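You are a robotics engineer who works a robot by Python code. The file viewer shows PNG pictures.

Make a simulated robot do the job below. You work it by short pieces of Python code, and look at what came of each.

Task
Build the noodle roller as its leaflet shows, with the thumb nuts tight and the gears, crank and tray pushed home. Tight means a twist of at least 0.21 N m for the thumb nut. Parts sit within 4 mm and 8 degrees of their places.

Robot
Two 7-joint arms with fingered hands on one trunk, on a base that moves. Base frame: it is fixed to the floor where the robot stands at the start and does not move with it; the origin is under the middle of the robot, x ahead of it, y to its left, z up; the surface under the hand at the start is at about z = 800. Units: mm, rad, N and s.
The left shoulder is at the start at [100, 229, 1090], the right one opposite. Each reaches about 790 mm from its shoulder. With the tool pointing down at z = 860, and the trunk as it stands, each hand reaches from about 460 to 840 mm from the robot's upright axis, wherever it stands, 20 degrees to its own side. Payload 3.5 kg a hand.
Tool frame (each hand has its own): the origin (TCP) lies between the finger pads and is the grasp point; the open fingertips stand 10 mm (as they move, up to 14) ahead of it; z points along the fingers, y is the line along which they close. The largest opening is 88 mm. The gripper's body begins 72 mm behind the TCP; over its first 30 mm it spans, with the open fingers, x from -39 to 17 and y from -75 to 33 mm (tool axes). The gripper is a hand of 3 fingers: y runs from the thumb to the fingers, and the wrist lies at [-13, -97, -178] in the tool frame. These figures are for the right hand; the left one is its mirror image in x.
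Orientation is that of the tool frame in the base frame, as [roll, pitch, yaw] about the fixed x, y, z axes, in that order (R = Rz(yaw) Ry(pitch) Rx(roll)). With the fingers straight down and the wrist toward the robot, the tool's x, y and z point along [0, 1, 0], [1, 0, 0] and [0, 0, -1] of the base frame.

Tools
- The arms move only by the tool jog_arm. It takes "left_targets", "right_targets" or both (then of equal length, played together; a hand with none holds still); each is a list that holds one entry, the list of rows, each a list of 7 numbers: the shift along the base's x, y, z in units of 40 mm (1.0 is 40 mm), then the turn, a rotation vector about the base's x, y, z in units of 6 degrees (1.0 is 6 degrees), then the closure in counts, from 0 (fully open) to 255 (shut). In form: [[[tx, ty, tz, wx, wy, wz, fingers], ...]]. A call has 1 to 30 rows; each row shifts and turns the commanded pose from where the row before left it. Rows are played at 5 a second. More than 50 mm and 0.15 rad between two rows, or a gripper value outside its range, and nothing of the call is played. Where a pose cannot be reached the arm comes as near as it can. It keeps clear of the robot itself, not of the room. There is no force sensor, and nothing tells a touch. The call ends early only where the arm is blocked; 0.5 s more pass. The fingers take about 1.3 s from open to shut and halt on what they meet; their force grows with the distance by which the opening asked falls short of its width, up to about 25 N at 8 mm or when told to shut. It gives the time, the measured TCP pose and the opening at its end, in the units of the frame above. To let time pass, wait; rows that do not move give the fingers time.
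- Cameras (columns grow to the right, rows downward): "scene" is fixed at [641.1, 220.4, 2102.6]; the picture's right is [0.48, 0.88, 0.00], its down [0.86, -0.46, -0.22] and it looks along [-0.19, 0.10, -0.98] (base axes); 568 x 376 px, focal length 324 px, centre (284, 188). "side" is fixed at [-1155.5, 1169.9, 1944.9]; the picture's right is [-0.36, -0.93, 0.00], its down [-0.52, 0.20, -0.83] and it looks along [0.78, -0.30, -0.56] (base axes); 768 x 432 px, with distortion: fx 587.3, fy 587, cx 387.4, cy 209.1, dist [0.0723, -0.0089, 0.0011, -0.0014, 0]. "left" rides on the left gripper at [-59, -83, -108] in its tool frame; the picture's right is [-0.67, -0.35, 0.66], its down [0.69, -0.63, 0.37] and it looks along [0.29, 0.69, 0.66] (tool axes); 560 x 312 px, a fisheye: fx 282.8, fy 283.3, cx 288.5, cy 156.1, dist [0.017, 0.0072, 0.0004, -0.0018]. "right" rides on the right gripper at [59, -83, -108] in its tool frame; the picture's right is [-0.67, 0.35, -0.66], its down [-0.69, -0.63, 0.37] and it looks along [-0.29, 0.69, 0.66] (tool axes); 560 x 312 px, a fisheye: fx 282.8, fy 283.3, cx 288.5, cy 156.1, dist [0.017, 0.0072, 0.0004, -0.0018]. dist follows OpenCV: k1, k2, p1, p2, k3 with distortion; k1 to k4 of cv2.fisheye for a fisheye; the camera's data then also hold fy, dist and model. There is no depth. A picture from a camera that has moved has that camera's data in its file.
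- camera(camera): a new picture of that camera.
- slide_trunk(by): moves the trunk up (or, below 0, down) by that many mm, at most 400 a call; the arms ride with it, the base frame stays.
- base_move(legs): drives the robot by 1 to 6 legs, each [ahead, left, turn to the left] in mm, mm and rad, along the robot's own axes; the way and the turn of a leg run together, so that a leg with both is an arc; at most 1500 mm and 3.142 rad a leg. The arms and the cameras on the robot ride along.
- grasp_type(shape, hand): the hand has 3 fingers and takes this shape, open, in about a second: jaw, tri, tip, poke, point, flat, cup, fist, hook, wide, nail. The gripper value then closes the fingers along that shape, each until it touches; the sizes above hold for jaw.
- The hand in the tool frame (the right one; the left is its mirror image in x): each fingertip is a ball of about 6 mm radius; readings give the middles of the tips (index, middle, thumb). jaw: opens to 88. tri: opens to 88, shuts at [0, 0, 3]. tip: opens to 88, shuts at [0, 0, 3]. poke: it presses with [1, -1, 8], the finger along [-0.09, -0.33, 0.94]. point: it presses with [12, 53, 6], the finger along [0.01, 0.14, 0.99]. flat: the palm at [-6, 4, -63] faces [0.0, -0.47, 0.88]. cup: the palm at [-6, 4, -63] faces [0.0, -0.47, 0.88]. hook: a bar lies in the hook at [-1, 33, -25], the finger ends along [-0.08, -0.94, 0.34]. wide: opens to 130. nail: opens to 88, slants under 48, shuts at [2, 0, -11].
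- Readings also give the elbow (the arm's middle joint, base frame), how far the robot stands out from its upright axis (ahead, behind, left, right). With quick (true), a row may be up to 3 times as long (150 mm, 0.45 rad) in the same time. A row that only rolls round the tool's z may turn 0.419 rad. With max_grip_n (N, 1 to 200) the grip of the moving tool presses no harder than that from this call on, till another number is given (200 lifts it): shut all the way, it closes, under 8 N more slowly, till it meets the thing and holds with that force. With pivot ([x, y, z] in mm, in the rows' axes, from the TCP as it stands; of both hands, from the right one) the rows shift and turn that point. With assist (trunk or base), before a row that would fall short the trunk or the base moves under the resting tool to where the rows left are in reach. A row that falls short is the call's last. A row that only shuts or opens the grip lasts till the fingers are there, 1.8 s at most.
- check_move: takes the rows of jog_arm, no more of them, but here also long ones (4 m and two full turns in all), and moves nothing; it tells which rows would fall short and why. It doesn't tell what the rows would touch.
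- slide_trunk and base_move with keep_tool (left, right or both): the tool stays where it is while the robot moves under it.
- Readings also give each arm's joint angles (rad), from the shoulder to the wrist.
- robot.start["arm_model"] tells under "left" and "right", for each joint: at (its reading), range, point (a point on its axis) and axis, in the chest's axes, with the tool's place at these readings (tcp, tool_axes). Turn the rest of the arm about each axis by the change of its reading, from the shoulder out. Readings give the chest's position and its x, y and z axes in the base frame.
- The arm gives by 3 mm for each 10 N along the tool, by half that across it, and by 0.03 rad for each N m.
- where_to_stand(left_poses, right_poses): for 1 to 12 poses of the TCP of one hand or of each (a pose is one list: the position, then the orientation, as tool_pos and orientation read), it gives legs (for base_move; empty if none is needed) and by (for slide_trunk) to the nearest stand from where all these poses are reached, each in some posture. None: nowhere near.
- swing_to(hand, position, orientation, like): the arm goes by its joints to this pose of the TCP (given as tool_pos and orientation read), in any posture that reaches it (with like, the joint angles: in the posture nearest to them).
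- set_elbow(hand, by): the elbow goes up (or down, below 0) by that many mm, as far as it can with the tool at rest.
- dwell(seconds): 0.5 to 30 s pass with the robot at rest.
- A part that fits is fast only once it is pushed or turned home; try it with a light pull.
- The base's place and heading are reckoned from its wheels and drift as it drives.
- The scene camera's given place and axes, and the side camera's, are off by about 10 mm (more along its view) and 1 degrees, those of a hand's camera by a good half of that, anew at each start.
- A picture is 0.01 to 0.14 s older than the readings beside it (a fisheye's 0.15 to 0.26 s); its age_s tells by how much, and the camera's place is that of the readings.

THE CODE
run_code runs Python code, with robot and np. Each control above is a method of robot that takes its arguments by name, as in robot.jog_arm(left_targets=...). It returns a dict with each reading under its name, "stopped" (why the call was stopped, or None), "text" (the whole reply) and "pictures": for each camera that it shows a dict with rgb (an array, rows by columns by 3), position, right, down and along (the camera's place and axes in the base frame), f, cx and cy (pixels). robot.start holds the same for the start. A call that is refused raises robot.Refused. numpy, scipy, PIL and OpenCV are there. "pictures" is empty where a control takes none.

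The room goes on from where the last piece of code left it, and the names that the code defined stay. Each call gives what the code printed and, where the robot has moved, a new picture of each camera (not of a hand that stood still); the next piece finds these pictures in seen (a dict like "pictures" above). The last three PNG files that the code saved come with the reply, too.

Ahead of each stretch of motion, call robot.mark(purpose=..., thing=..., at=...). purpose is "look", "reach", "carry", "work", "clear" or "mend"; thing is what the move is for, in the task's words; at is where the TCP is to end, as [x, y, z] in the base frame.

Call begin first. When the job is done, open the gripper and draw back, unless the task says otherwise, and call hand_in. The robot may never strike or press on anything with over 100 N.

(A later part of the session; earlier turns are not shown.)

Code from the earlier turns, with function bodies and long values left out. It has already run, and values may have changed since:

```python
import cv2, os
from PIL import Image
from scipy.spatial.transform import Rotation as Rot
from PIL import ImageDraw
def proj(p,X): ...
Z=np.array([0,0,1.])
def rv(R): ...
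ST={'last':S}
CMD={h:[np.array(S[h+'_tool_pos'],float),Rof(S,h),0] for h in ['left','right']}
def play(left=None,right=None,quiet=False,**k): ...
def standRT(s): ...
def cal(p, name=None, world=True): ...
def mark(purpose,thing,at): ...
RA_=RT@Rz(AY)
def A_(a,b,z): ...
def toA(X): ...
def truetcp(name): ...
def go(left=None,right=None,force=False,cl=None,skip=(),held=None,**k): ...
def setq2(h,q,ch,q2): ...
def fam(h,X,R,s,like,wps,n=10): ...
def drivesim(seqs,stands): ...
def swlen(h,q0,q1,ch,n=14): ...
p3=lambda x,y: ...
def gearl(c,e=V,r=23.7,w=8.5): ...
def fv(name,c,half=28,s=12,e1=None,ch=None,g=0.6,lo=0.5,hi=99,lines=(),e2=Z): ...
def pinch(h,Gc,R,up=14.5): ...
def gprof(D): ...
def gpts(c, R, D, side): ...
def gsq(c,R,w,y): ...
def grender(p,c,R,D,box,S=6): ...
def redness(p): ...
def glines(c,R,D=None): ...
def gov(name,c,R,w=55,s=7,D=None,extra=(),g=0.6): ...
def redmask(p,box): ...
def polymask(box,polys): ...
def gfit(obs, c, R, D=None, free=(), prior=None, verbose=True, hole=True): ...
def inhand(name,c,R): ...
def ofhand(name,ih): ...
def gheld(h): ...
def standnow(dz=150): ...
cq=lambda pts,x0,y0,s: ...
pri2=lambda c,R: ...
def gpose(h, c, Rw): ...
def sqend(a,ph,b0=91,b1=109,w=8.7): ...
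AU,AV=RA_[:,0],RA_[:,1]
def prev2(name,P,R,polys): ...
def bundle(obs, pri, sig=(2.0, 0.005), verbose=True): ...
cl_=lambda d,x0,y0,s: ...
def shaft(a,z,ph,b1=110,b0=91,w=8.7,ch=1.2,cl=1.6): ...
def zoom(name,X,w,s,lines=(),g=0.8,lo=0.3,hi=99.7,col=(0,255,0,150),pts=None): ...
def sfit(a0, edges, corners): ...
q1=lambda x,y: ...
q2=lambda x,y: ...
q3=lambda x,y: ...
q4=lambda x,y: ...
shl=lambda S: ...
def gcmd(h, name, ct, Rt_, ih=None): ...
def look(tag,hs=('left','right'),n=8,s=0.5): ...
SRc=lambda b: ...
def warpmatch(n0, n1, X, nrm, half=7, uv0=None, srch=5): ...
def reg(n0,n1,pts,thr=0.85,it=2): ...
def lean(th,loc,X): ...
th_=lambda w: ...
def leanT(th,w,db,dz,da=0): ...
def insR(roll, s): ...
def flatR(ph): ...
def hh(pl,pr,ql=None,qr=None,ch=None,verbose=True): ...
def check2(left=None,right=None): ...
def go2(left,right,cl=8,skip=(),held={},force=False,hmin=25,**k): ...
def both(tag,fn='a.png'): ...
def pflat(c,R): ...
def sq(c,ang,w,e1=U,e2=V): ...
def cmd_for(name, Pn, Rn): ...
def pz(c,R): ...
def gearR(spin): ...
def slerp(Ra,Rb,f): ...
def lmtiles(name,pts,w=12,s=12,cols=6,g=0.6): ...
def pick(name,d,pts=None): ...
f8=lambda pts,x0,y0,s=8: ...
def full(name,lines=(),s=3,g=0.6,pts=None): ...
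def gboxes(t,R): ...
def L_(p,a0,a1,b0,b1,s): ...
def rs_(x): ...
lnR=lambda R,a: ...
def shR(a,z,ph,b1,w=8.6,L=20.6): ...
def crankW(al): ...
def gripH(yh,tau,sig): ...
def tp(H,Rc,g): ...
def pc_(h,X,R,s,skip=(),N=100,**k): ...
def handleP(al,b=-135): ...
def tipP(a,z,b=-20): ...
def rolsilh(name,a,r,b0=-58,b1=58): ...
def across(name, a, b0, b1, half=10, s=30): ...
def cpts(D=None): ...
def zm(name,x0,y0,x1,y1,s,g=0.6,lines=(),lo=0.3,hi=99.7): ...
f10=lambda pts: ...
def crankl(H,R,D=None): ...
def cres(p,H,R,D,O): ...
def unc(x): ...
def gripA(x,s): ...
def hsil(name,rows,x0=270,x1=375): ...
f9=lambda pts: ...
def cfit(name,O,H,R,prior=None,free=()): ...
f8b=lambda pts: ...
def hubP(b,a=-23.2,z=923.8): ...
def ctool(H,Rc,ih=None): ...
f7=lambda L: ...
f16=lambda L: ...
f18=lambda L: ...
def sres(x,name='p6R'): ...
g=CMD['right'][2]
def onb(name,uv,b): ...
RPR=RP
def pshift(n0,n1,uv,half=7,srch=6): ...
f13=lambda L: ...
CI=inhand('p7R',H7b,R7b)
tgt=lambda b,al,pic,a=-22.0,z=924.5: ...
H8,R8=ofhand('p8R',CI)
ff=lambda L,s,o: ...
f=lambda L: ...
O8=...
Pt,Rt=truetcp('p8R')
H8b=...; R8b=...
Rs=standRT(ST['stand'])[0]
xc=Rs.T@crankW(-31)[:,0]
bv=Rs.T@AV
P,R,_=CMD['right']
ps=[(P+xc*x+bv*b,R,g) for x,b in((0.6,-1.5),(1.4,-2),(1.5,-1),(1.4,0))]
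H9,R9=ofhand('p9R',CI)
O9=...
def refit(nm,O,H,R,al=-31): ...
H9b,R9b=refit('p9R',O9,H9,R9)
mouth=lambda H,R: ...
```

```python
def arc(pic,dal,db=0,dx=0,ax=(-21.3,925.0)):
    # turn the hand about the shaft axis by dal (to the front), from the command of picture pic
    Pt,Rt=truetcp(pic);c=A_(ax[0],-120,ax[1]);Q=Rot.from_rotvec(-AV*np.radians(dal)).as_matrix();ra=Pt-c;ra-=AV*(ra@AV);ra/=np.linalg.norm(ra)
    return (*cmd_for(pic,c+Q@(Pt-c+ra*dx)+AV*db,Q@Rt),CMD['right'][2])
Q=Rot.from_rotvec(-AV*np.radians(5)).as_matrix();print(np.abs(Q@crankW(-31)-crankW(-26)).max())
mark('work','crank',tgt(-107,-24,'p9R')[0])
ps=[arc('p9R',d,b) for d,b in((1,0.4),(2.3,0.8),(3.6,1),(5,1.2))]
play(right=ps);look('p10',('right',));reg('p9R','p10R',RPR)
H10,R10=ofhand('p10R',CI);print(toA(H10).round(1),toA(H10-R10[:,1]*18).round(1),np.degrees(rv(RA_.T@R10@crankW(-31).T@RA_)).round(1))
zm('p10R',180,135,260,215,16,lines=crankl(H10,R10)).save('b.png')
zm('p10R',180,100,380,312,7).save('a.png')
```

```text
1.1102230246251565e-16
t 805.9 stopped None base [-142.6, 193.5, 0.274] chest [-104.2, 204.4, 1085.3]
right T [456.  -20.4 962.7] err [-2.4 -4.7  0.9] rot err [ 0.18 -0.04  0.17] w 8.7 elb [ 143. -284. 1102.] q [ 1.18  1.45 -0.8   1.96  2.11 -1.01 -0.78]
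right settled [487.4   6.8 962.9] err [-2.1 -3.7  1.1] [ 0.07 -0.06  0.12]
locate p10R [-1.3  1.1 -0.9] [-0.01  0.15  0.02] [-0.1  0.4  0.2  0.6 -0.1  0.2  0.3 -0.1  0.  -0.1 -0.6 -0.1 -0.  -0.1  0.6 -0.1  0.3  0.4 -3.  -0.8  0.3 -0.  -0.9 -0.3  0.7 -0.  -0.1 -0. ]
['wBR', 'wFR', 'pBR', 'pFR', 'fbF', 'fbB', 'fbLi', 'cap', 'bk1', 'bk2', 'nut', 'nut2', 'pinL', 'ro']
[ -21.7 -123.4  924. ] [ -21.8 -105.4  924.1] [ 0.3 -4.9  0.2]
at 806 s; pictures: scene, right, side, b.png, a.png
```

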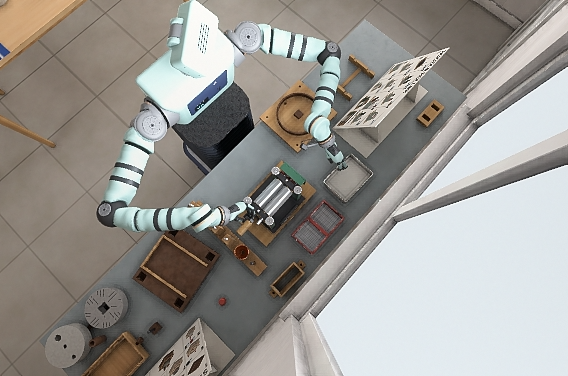

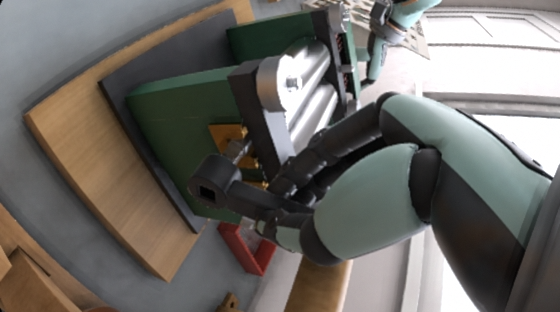

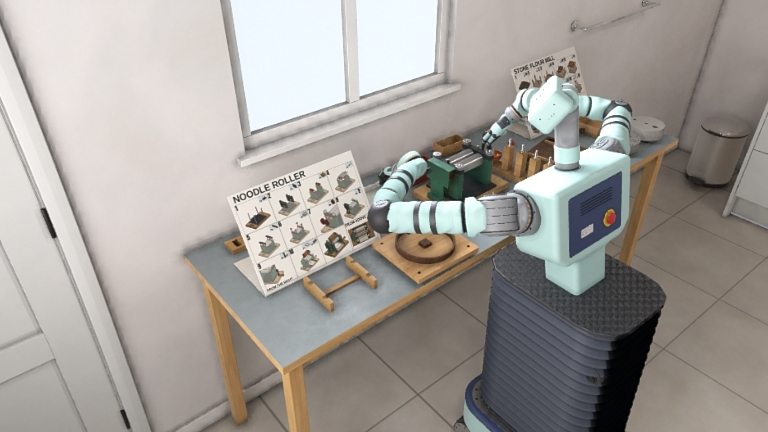

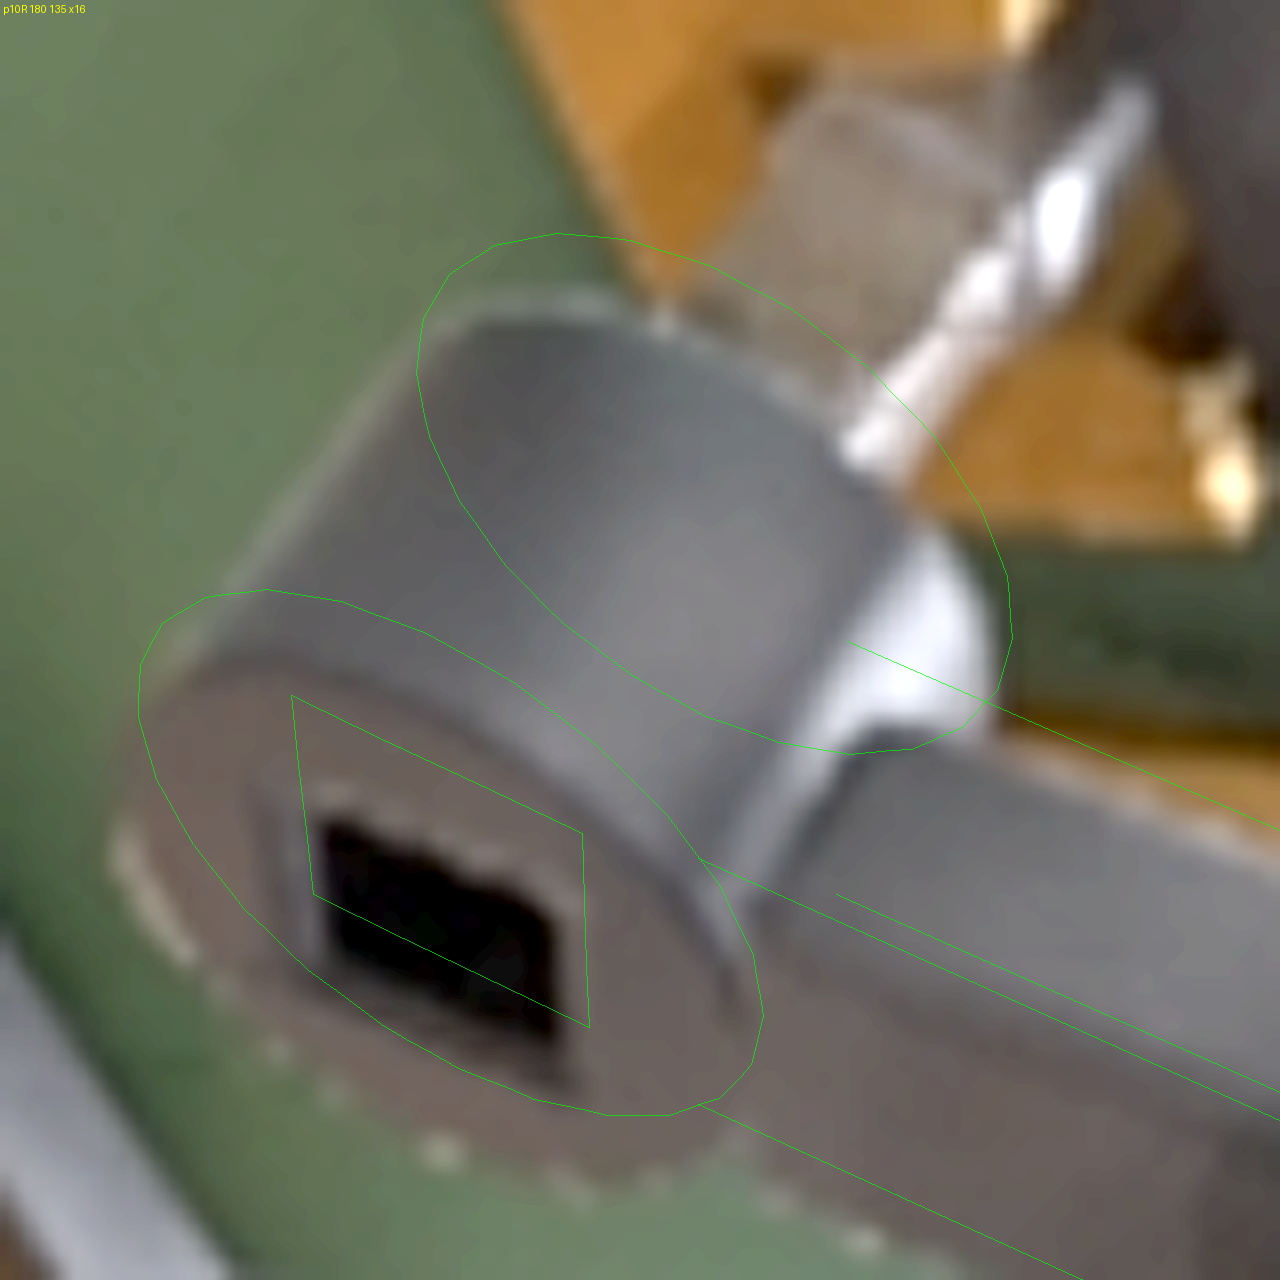

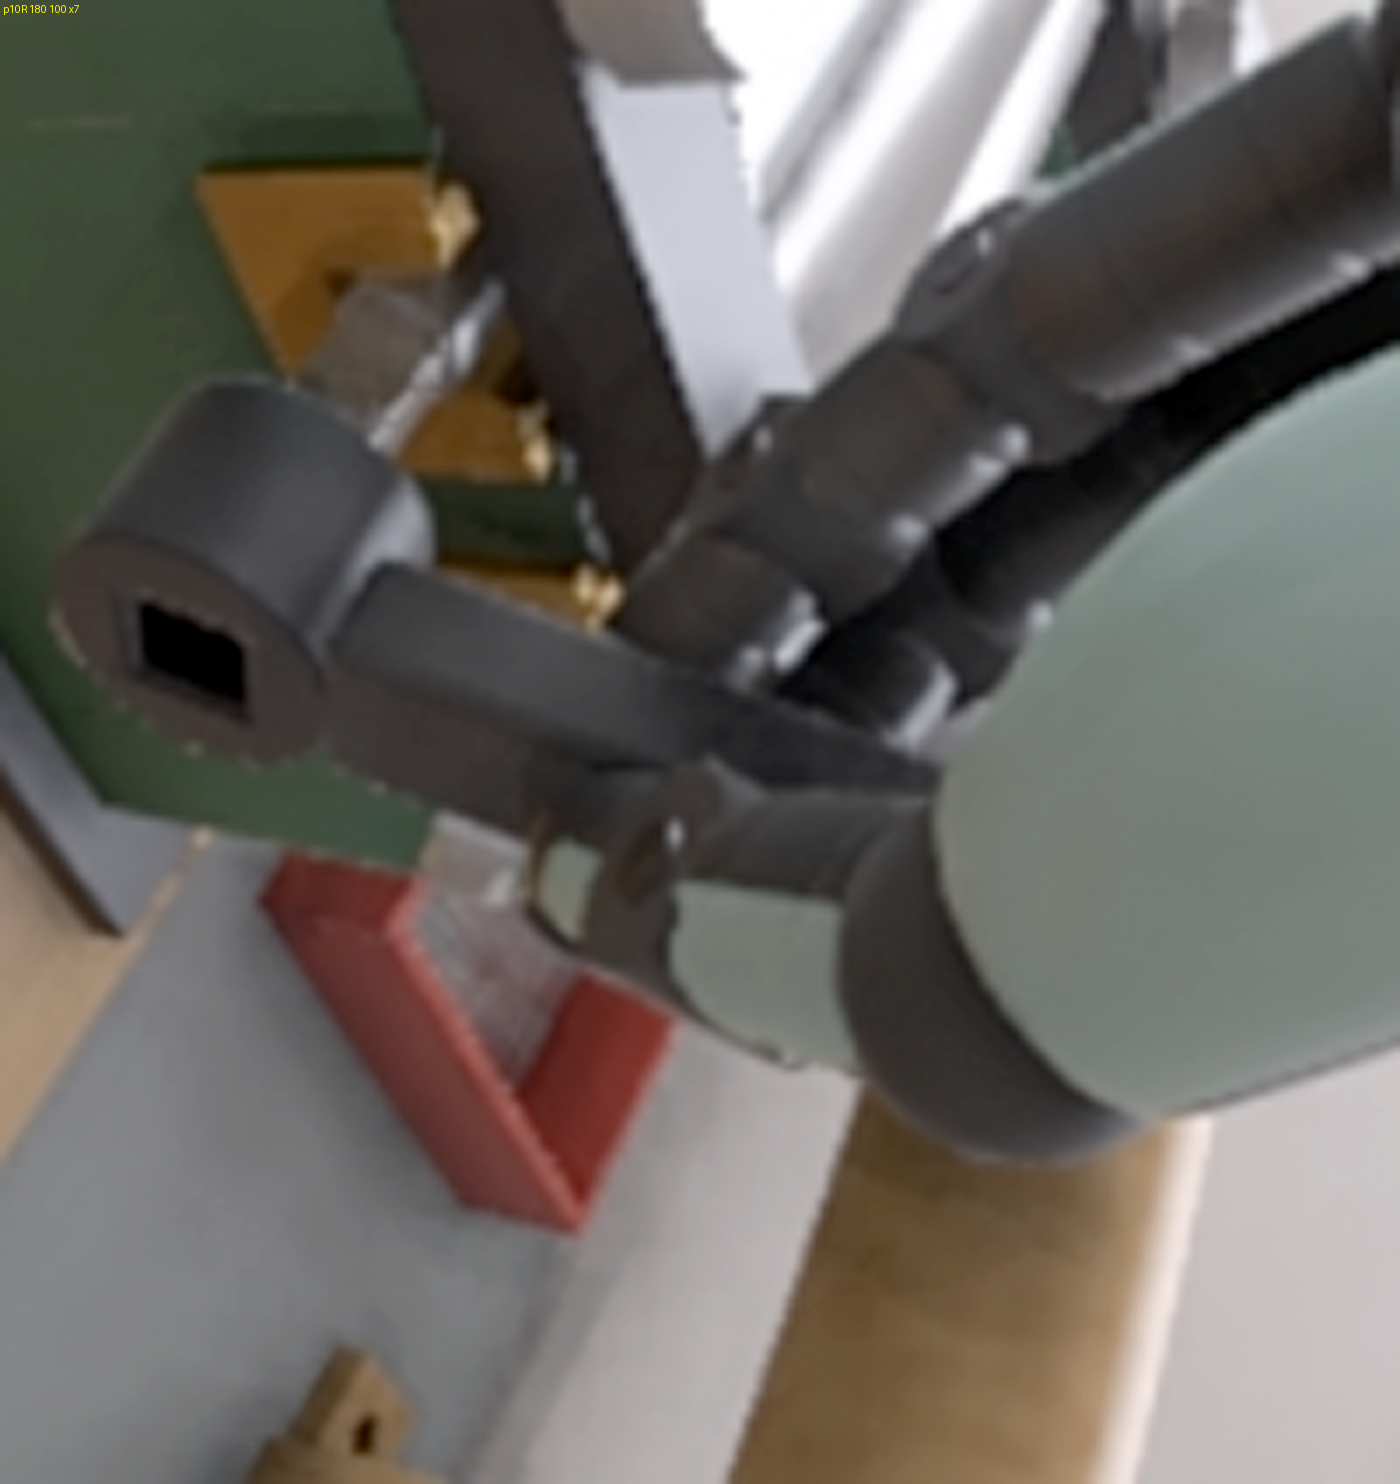

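```python
O10=dict(outer=f([(105,830),(125,725),(190,665),(280,655),(400,695),(520,765),(630,850),(715,950),(745,1030),(670,1180),(580,1200),(440,1160),(330,1095),(220,1000),(130,900)]),
inner=f([(460,300),(560,280),(620,292),(700,330),(800,392),(910,505),(970,580),(1000,680)]),sil=f([(170,650),(280,500),(400,345)]),sq=f([(250,778),(572,897),(580,1105),(275,980)]),
ati=f([(1030,748),(1160,795),(1265,843)]),abo=np.vstack([f([(780,1203),(870,1245)]),f7([(420,805),(490,830)])]),ato=f([(830,965),(1050,1055),(1220,1120)]),
hl=f7([(862,1105),(795,1290),(732,1470)]),hr=f7([(1208,1130),(1128,1470)]))
H10b,R10b=refit('p10R',O10,H10,R10)
def unroll(nm,a=-21.3,z=924.7,b0=-114,b1=-84,w=9,s=22,g=0.7):
    # picture resampled on the plane through the shaft axis that faces the camera
    p=cal(nm);c=A_(a,0,z);r=p['position']-c;r-=AV*(r@AV);D=np.linalg.norm(r);r/=D;t=np.cross(AV,r)
    B,Wd=np.meshgrid(np.arange(b1,b0,-1/s),np.arange(-w,w,1/s),indexing='ij');X=c+B[...,None]*AV+Wd[...,None]*t
    m=proj(p,X.reshape(-1,3)).reshape(*B.shape,2).astype(np.float32);im=cv2.remap(p['rgb'],m[...,0],m[...,1],cv2.INTER_CUBIC)
    im=Image.fromarray(((im/255.)**g*255).astype(np.uint8));d=ImageDraw.Draw(im);th=np.degrees(np.arctan2(r@AU,r[2]))
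    for x in range(-8,9,2): d.line([(x+w)*s,0,(x+w)*s,8],fill=(255,255,0));d.text(((x+w)*s-4,10),str(x),fill=(255,255,0))
    for b in range(int(b1),int(b0),-5): d.text((2,(b1-b)*s),str(b),fill=(255,255,0))
    d.text((40,28),'%s th %.1f D %.0f'%(nm,th,D),fill=(255,255,0));return im
ims=[unroll(n) for n in('p6R','p7R','p9R','p10R')];o=Image.new('RGB',(sum(i.width for i in ims),ims[0].height))
for k,i in enumerate(ims): o.paste(i,(k*i.width,0))
o.save('a.png')
zm('p10R',180,135,260,215,16,lines=crankl(H10b,R10b)+shR(-21.3,924.7,31,-110.5)+mouth(H10b,R10b)).save('b.png')
```

```text
cfit d [ 0.74  2.64  0.23 -1.96  1.02 -3.05] rms 1.15 sd [0.13 0.19 0.33 0.55 0.61 0.28]
[ -21.2 -126.1  924.5] [ -21.1 -108.1  923.5] [-3.3 -5.9 -0.1] pinch y -0.41
at 806 s; pictures: a.png, b.png
```

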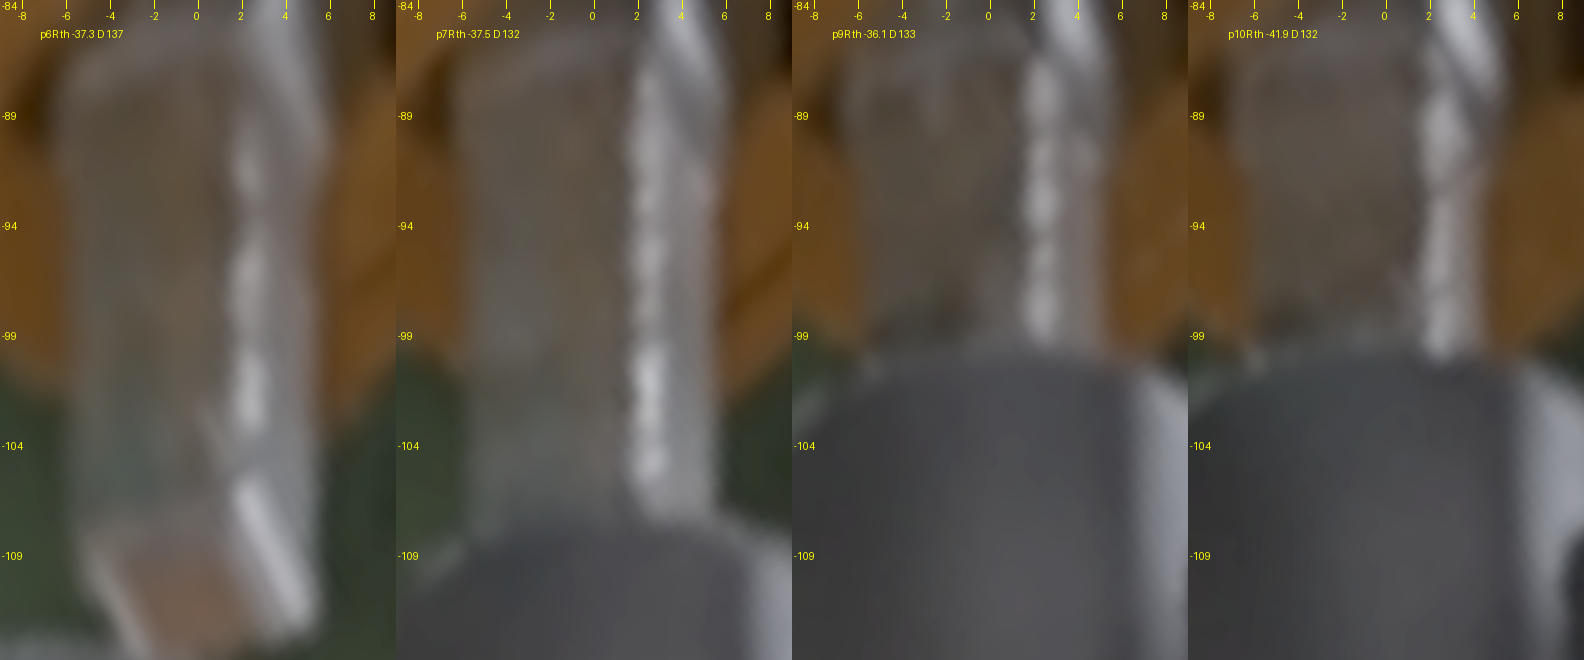

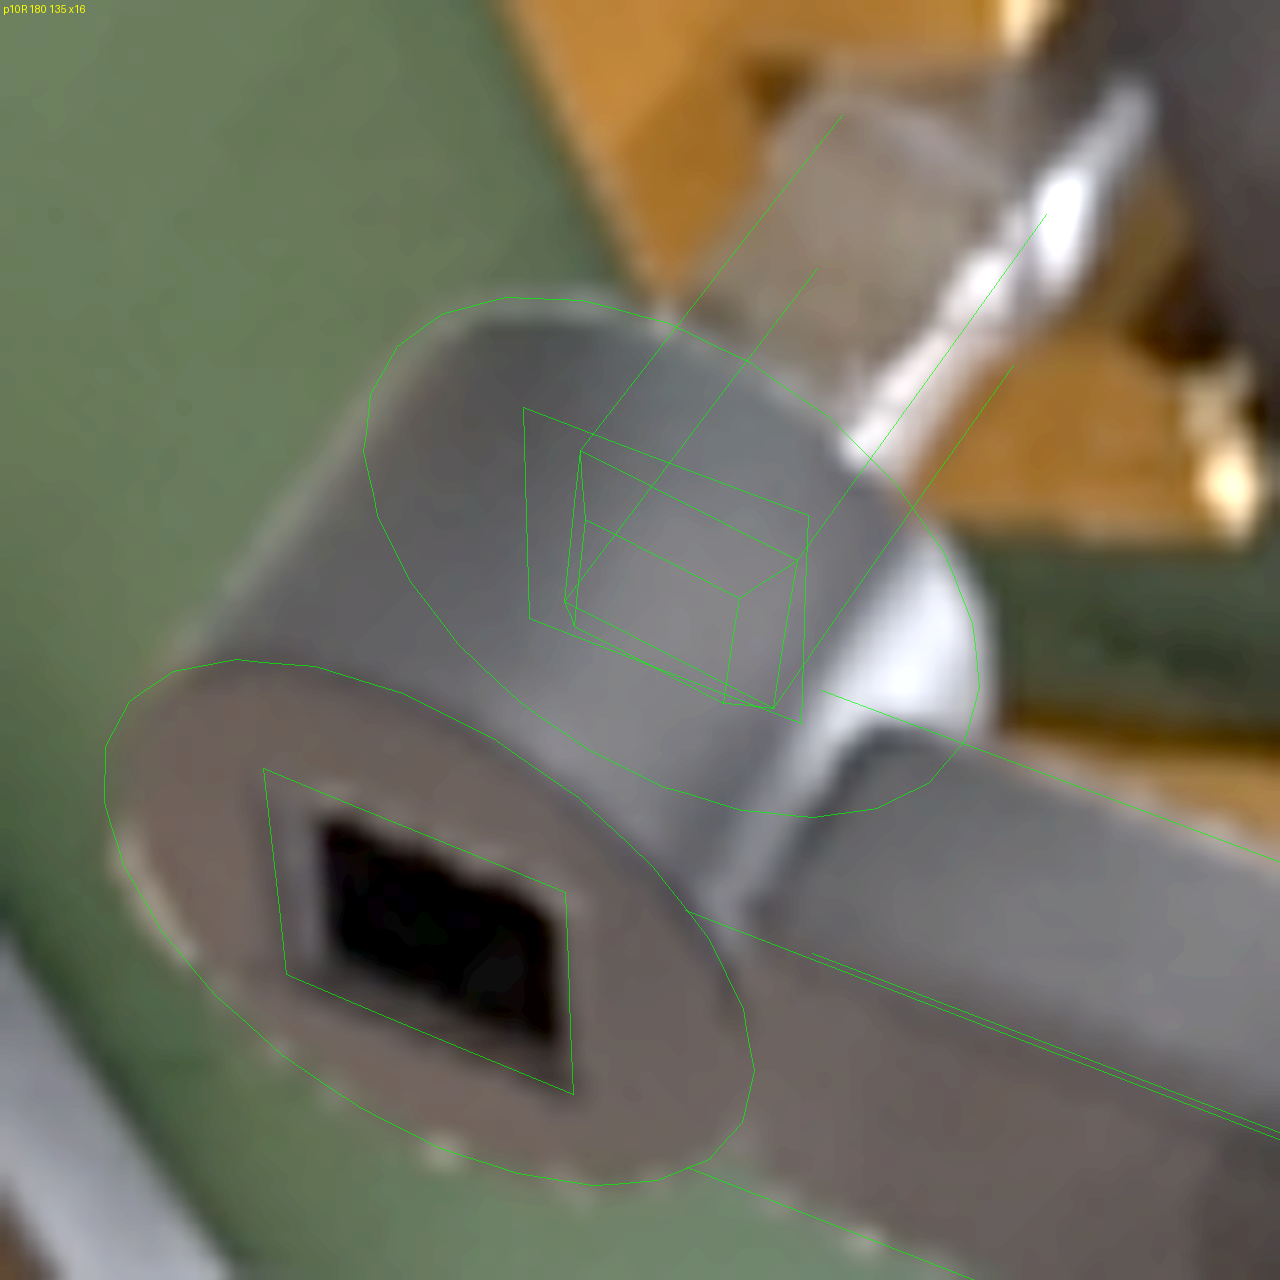

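```python
ps=[arc('p9R',d,1.2) for d in(3,0.5,-1.2,-2.6,-3.8,-5)]
play(right=ps);look('p11',('right',));reg('p9R','p11R',RPR)
H11,R11=ofhand('p11R',CI);print(toA(H11).round(1),toA(H11-R11[:,1]*18).round(1),np.degrees(rv(RA_.T@R11@crankW(-31).T@RA_)).round(1))
zm('p11R',180,135,260,215,16,lines=crankl(H11,R11)).save('b.png')
zm('p11R',180,100,380,312,7).save('a.png')
def hcat(ims):
    o=Image.new('RGB',(sum(i.width for i in ims),max(i.height for i in ims)));x=0
    for i in ims: o.paste(i,(x,0));x+=i.width
    return o
hcat([unroll(n) for n in('p7R','p9R','p10R','p11R')]).save('c.png')
```

```text
t 808.1 stopped None base [-142.6, 193.5, 0.274] chest [-104.1, 204.7, 1085.3]
right T [462.8 -19.4 959.2] err [-2.  -3.6  0.3] rot err [-0.17 -0.18  0.06] w 8.9 elb [ 168. -270. 1100.] q [ 1.29  1.36 -0.86  1.8   2.28 -1.22 -0.71]
right settled [493.2   7.5 959.2] err [-2.8 -3.1  0.3] [-0.17 -0.05  0.01]
locate p11R [0.8 0.7 1.9] [ 0.21 -0.1  -0.13] [ 0.  -0.2 -0.2 -0.3  0.  -0.2  0.  -0.   0.1 -0.   0.   0.2 -0.2 -0.2 -0.2  0.2 -0.4 -0.5 -0.2  0.7  3.8  2.5 -0.2 -0.   0.8  0.2 -0.2 -1.  -0.2  0.   0.1  0. ]
['wBR', 'wFR', 'pBR', 'pFR', 'ApFL', 'fbF', 'fbB', 'fbLi', 'cap', 'bk1', 'bk2', 'nut', 'nut2', 'pin', 'pinL', 'ro']
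[ -21.  -123.4  925.4] [ -21.1 -105.4  925.4] [-0.1  5.4  0.2]
at 809 s; pictures: scene, right, side, b.png, a.png, c.png
```

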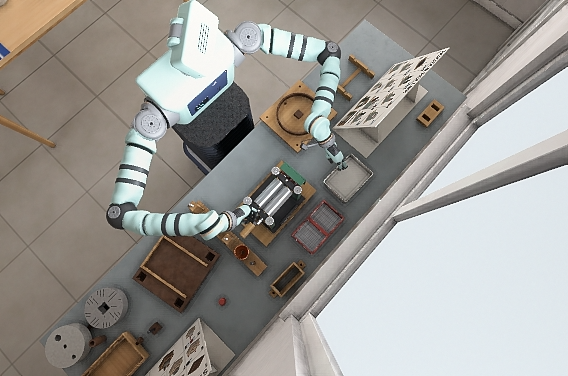

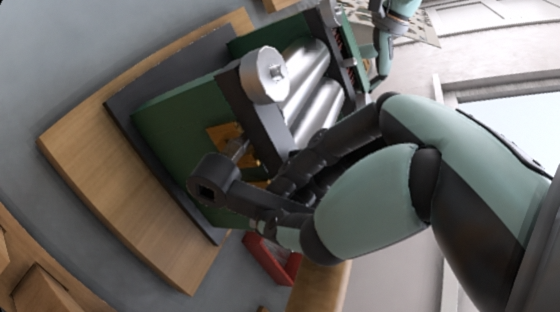

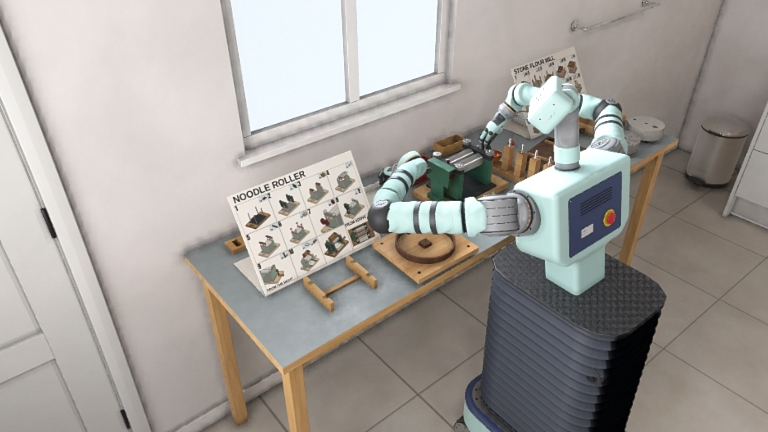

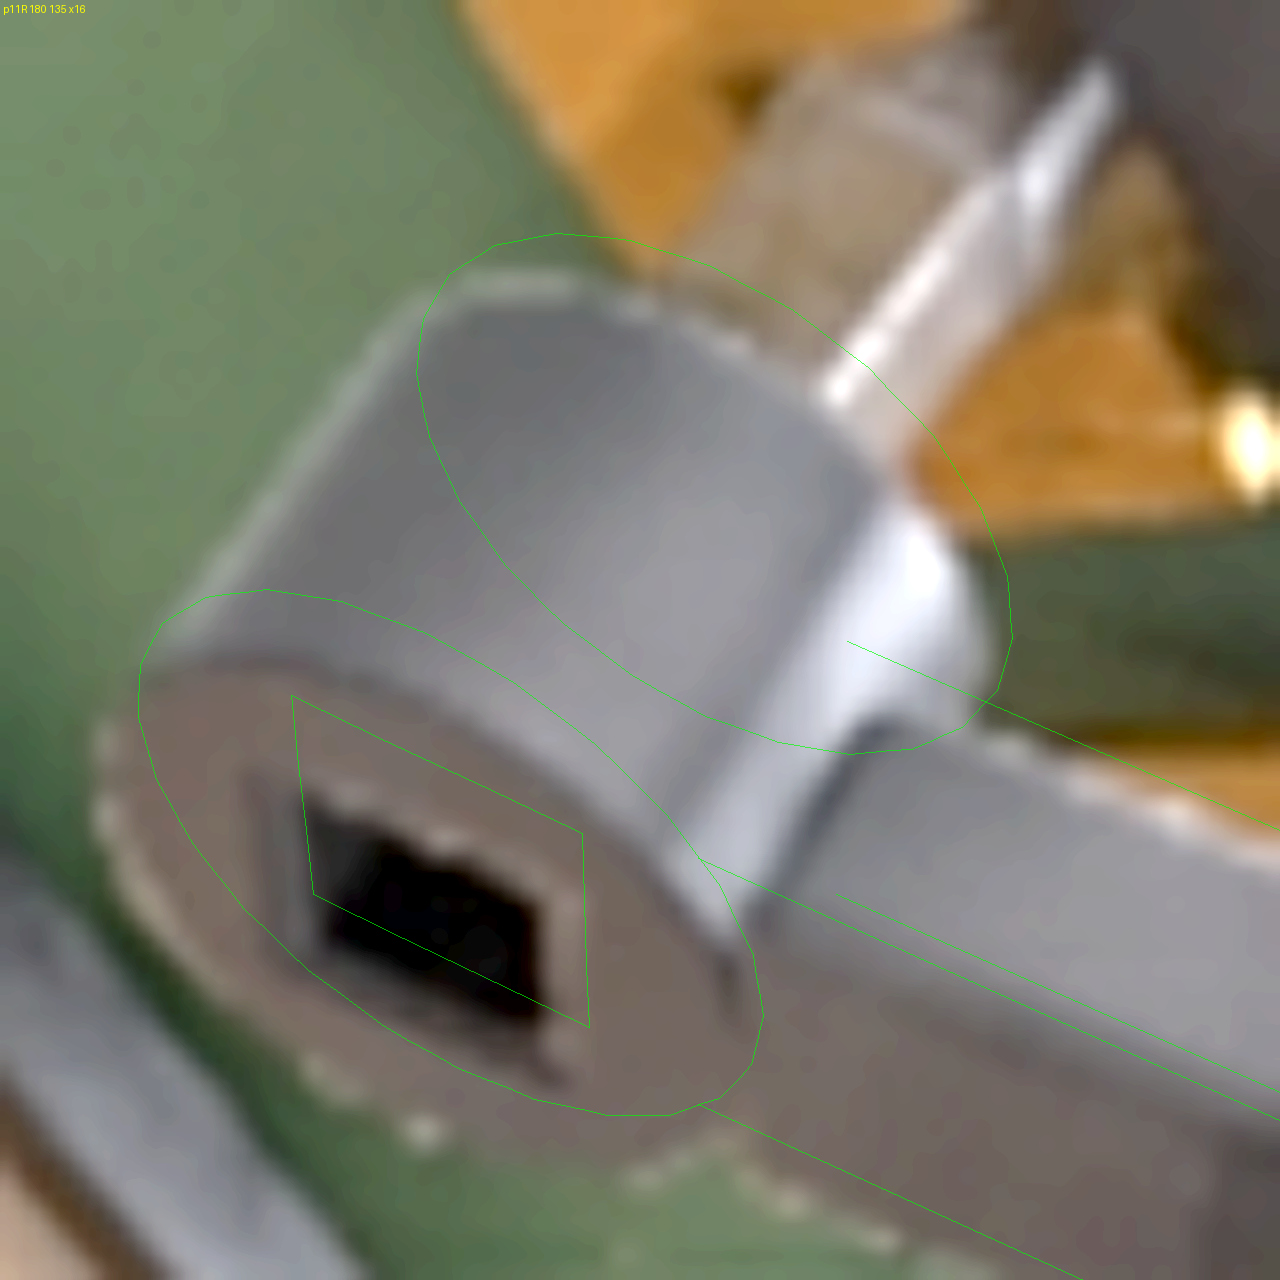

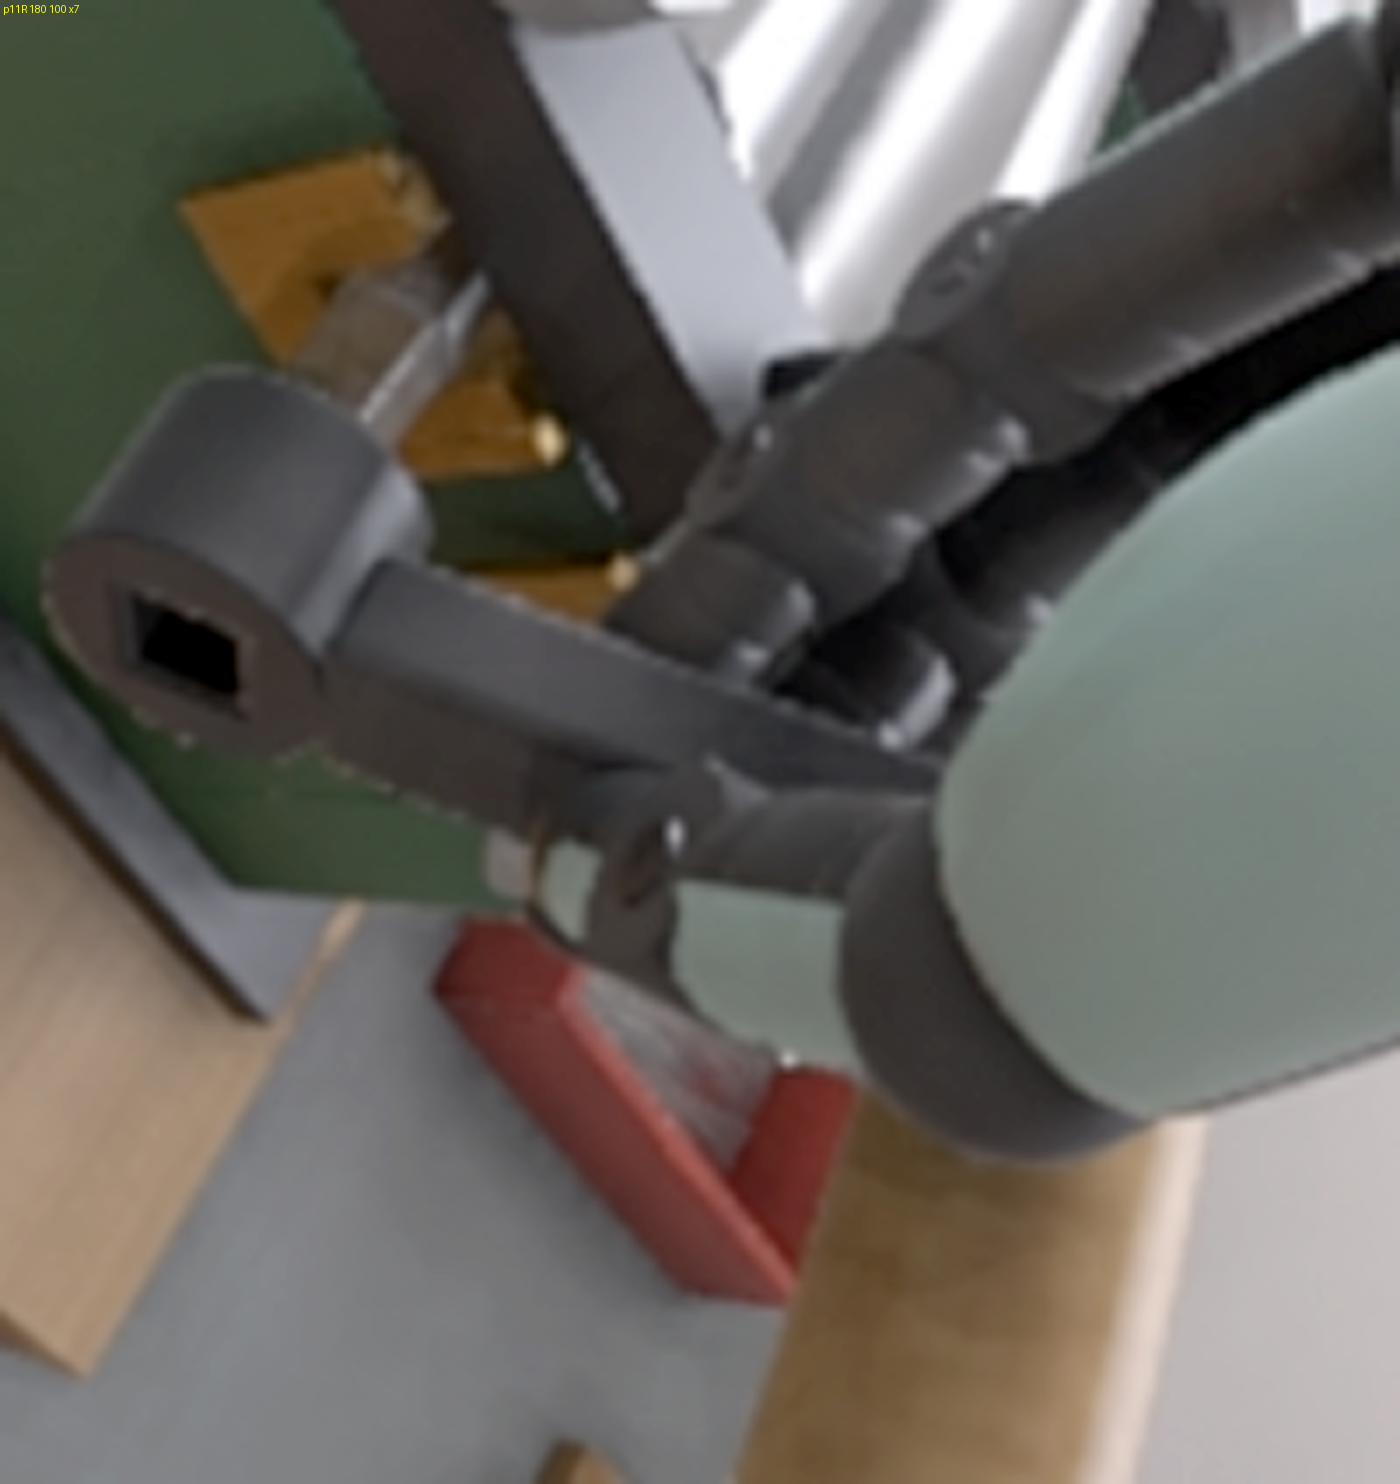

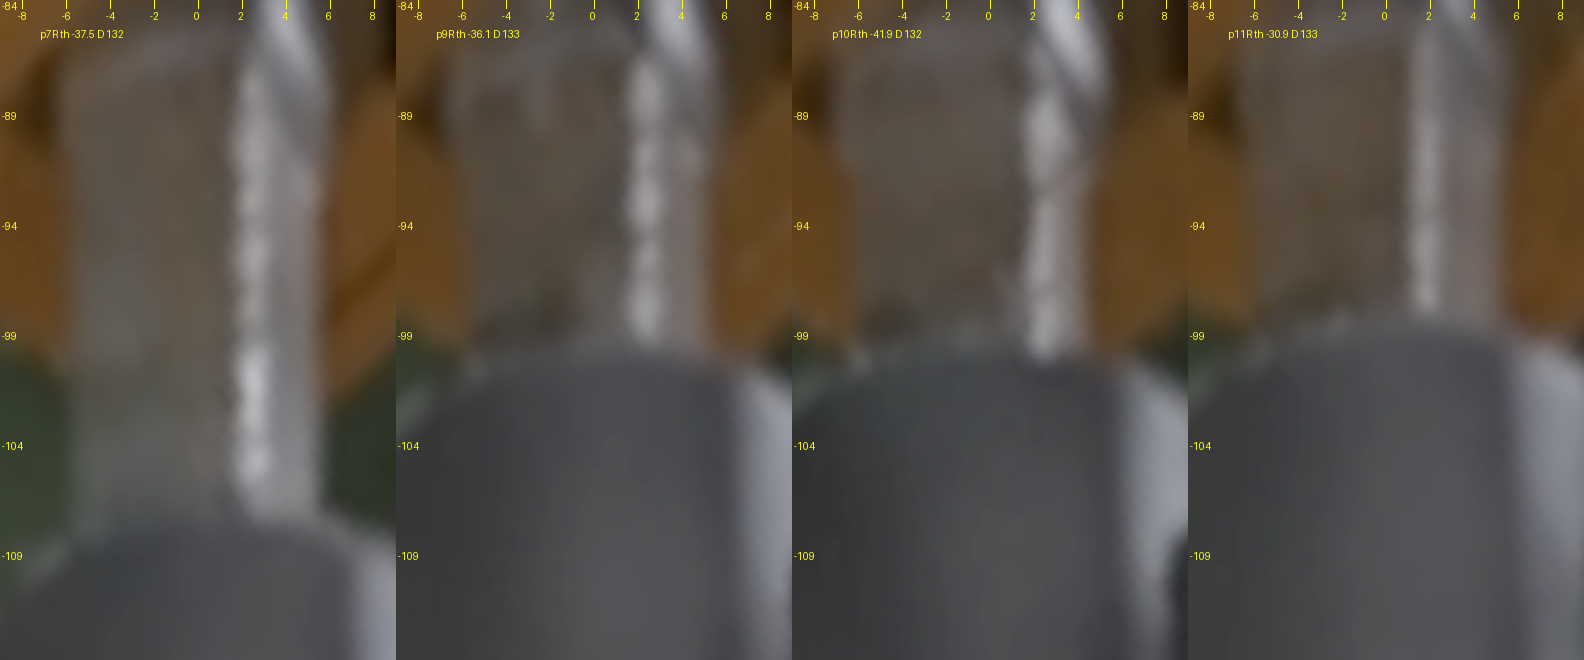

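```python
def lean_push(pic,H,R,dl,db,dx=0,dt=0,dal=0,ax=(-21.3,925.0)):
    # lean the hand by dl about the pinch (hub side inward), advance db, and turn dal about the shaft
    Pt,Rt=truetcp(pic);c=H+R@[37,-5,0];Q=Rot.from_rotvec(R[:,2]*np.radians(dl)).as_matrix()
    Pn=c+Q@(Pt-c)+AV*db+R[:,0]*dx+R[:,2]*dt;Rn=Q@Rt
    c=A_(ax[0],-120,ax[1]);Q=Rot.from_rotvec(-AV*np.radians(dal)).as_matrix()
    return (*cmd_for(pic,c+Q@(Pn-c),Q@Rn),CMD['right'][2])
Q=Rot.from_rotvec(R11[:,2]*np.radians(3)).as_matrix();print('hub goes b by',(Q@(R11@[-37,5,0])-R11@[-37,5,0])@AV, 'z axis',RA_.T@R11[:,2])
ps=[lean_push('p11R',H11,R11,dl,db,dx,dal=da) for dl,db,dx,da in((1,0,-0.1,0.2),(2,0.3,-0.2,0.4),(3,1,-0.3,0.6),(3,2,-0.4,0.8),(3,3,-0.4,0.8))]
go(right=ps,held=None);look('p12',('right',));reg('p11R','p12R',RPR)
H12,R12=ofhand('p12R',CI);print(toA(H12).round(1),toA(H12-R12[:,1]*18).round(1),np.degrees(rv(RA_.T@R12@crankW(-31).T@RA_)).round(1))
zm('p12R',180,135,260,215,16,lines=crankl(H12,R12)).save('b.png')
zm('p12R',180,100,380,312,7).save('a.png')
hcat([unroll(n) for n in('p7R','p9R','p11R','p12R')]).save('c.png')
```

```text
hub goes b by 1.9426405872335322 z axis [ 0.80462393  0.00194665 -0.59378157]
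right ok rows 5 min margin 0.59 j5 row 0 err 0.0 camgap 95 max dq 0.02 elbow zmin 1093 end elb [ 208. -254. 1093.] q [ 1.26  1.36 -0.85  1.81  2.25 -1.16 -0.71]
  clear: [('pinR', (12, 'fing', 4)), ('capR', (16, 'fing', 4)), ('frameR', (25, 'fing', 4)), ('nutFR', (25, 'fing', 3))]
t 809.8 stopped None base [-142.6, 193.5, 0.274] chest [-103.9, 204.4, 1085.3]
right T [462.4 -16.4 959.8] err [-1.7 -3.5  1. ] rot err [-0.01  0.21 -0.24] w 8.5 elb [ 161. -274. 1096.] q [ 1.26  1.38 -0.84  1.82  2.26 -1.16 -0.71]
right settled [493.2  10.1 959.9] err [-2.  -3.3  1.1] [ 0.16  0.23 -0.04]
locate p12R [-0.5  1.4  0.7] [ 0.28  0.02 -0.03] [-0.2  0.   0.1  0.   0.   0.   0.   0.  -0.2  0.   0.   0.   0.   0.   0.   0.   0.2  0.5 -0.  -0.2 -2.2  1.   0.7 -1.2  0.2  0.  -0.3 -0.2  0.3  0.  -0.2 -0.2]
['wBR', 'wFR', 'pBR', 'pFR', 'ApFL', 'fbF', 'fbB', 'fbLi', 'cap', 'bk1', 'bk2', 'sh', 'nut', 'nut2', 'pinL', 'ro']
[ -21.8 -118.   924.6] [ -21.3 -100.1  925.4] [ 2.6  4.8 -1.6]
at 810 s; pictures: scene, side, b.png, a.png, c.png
```

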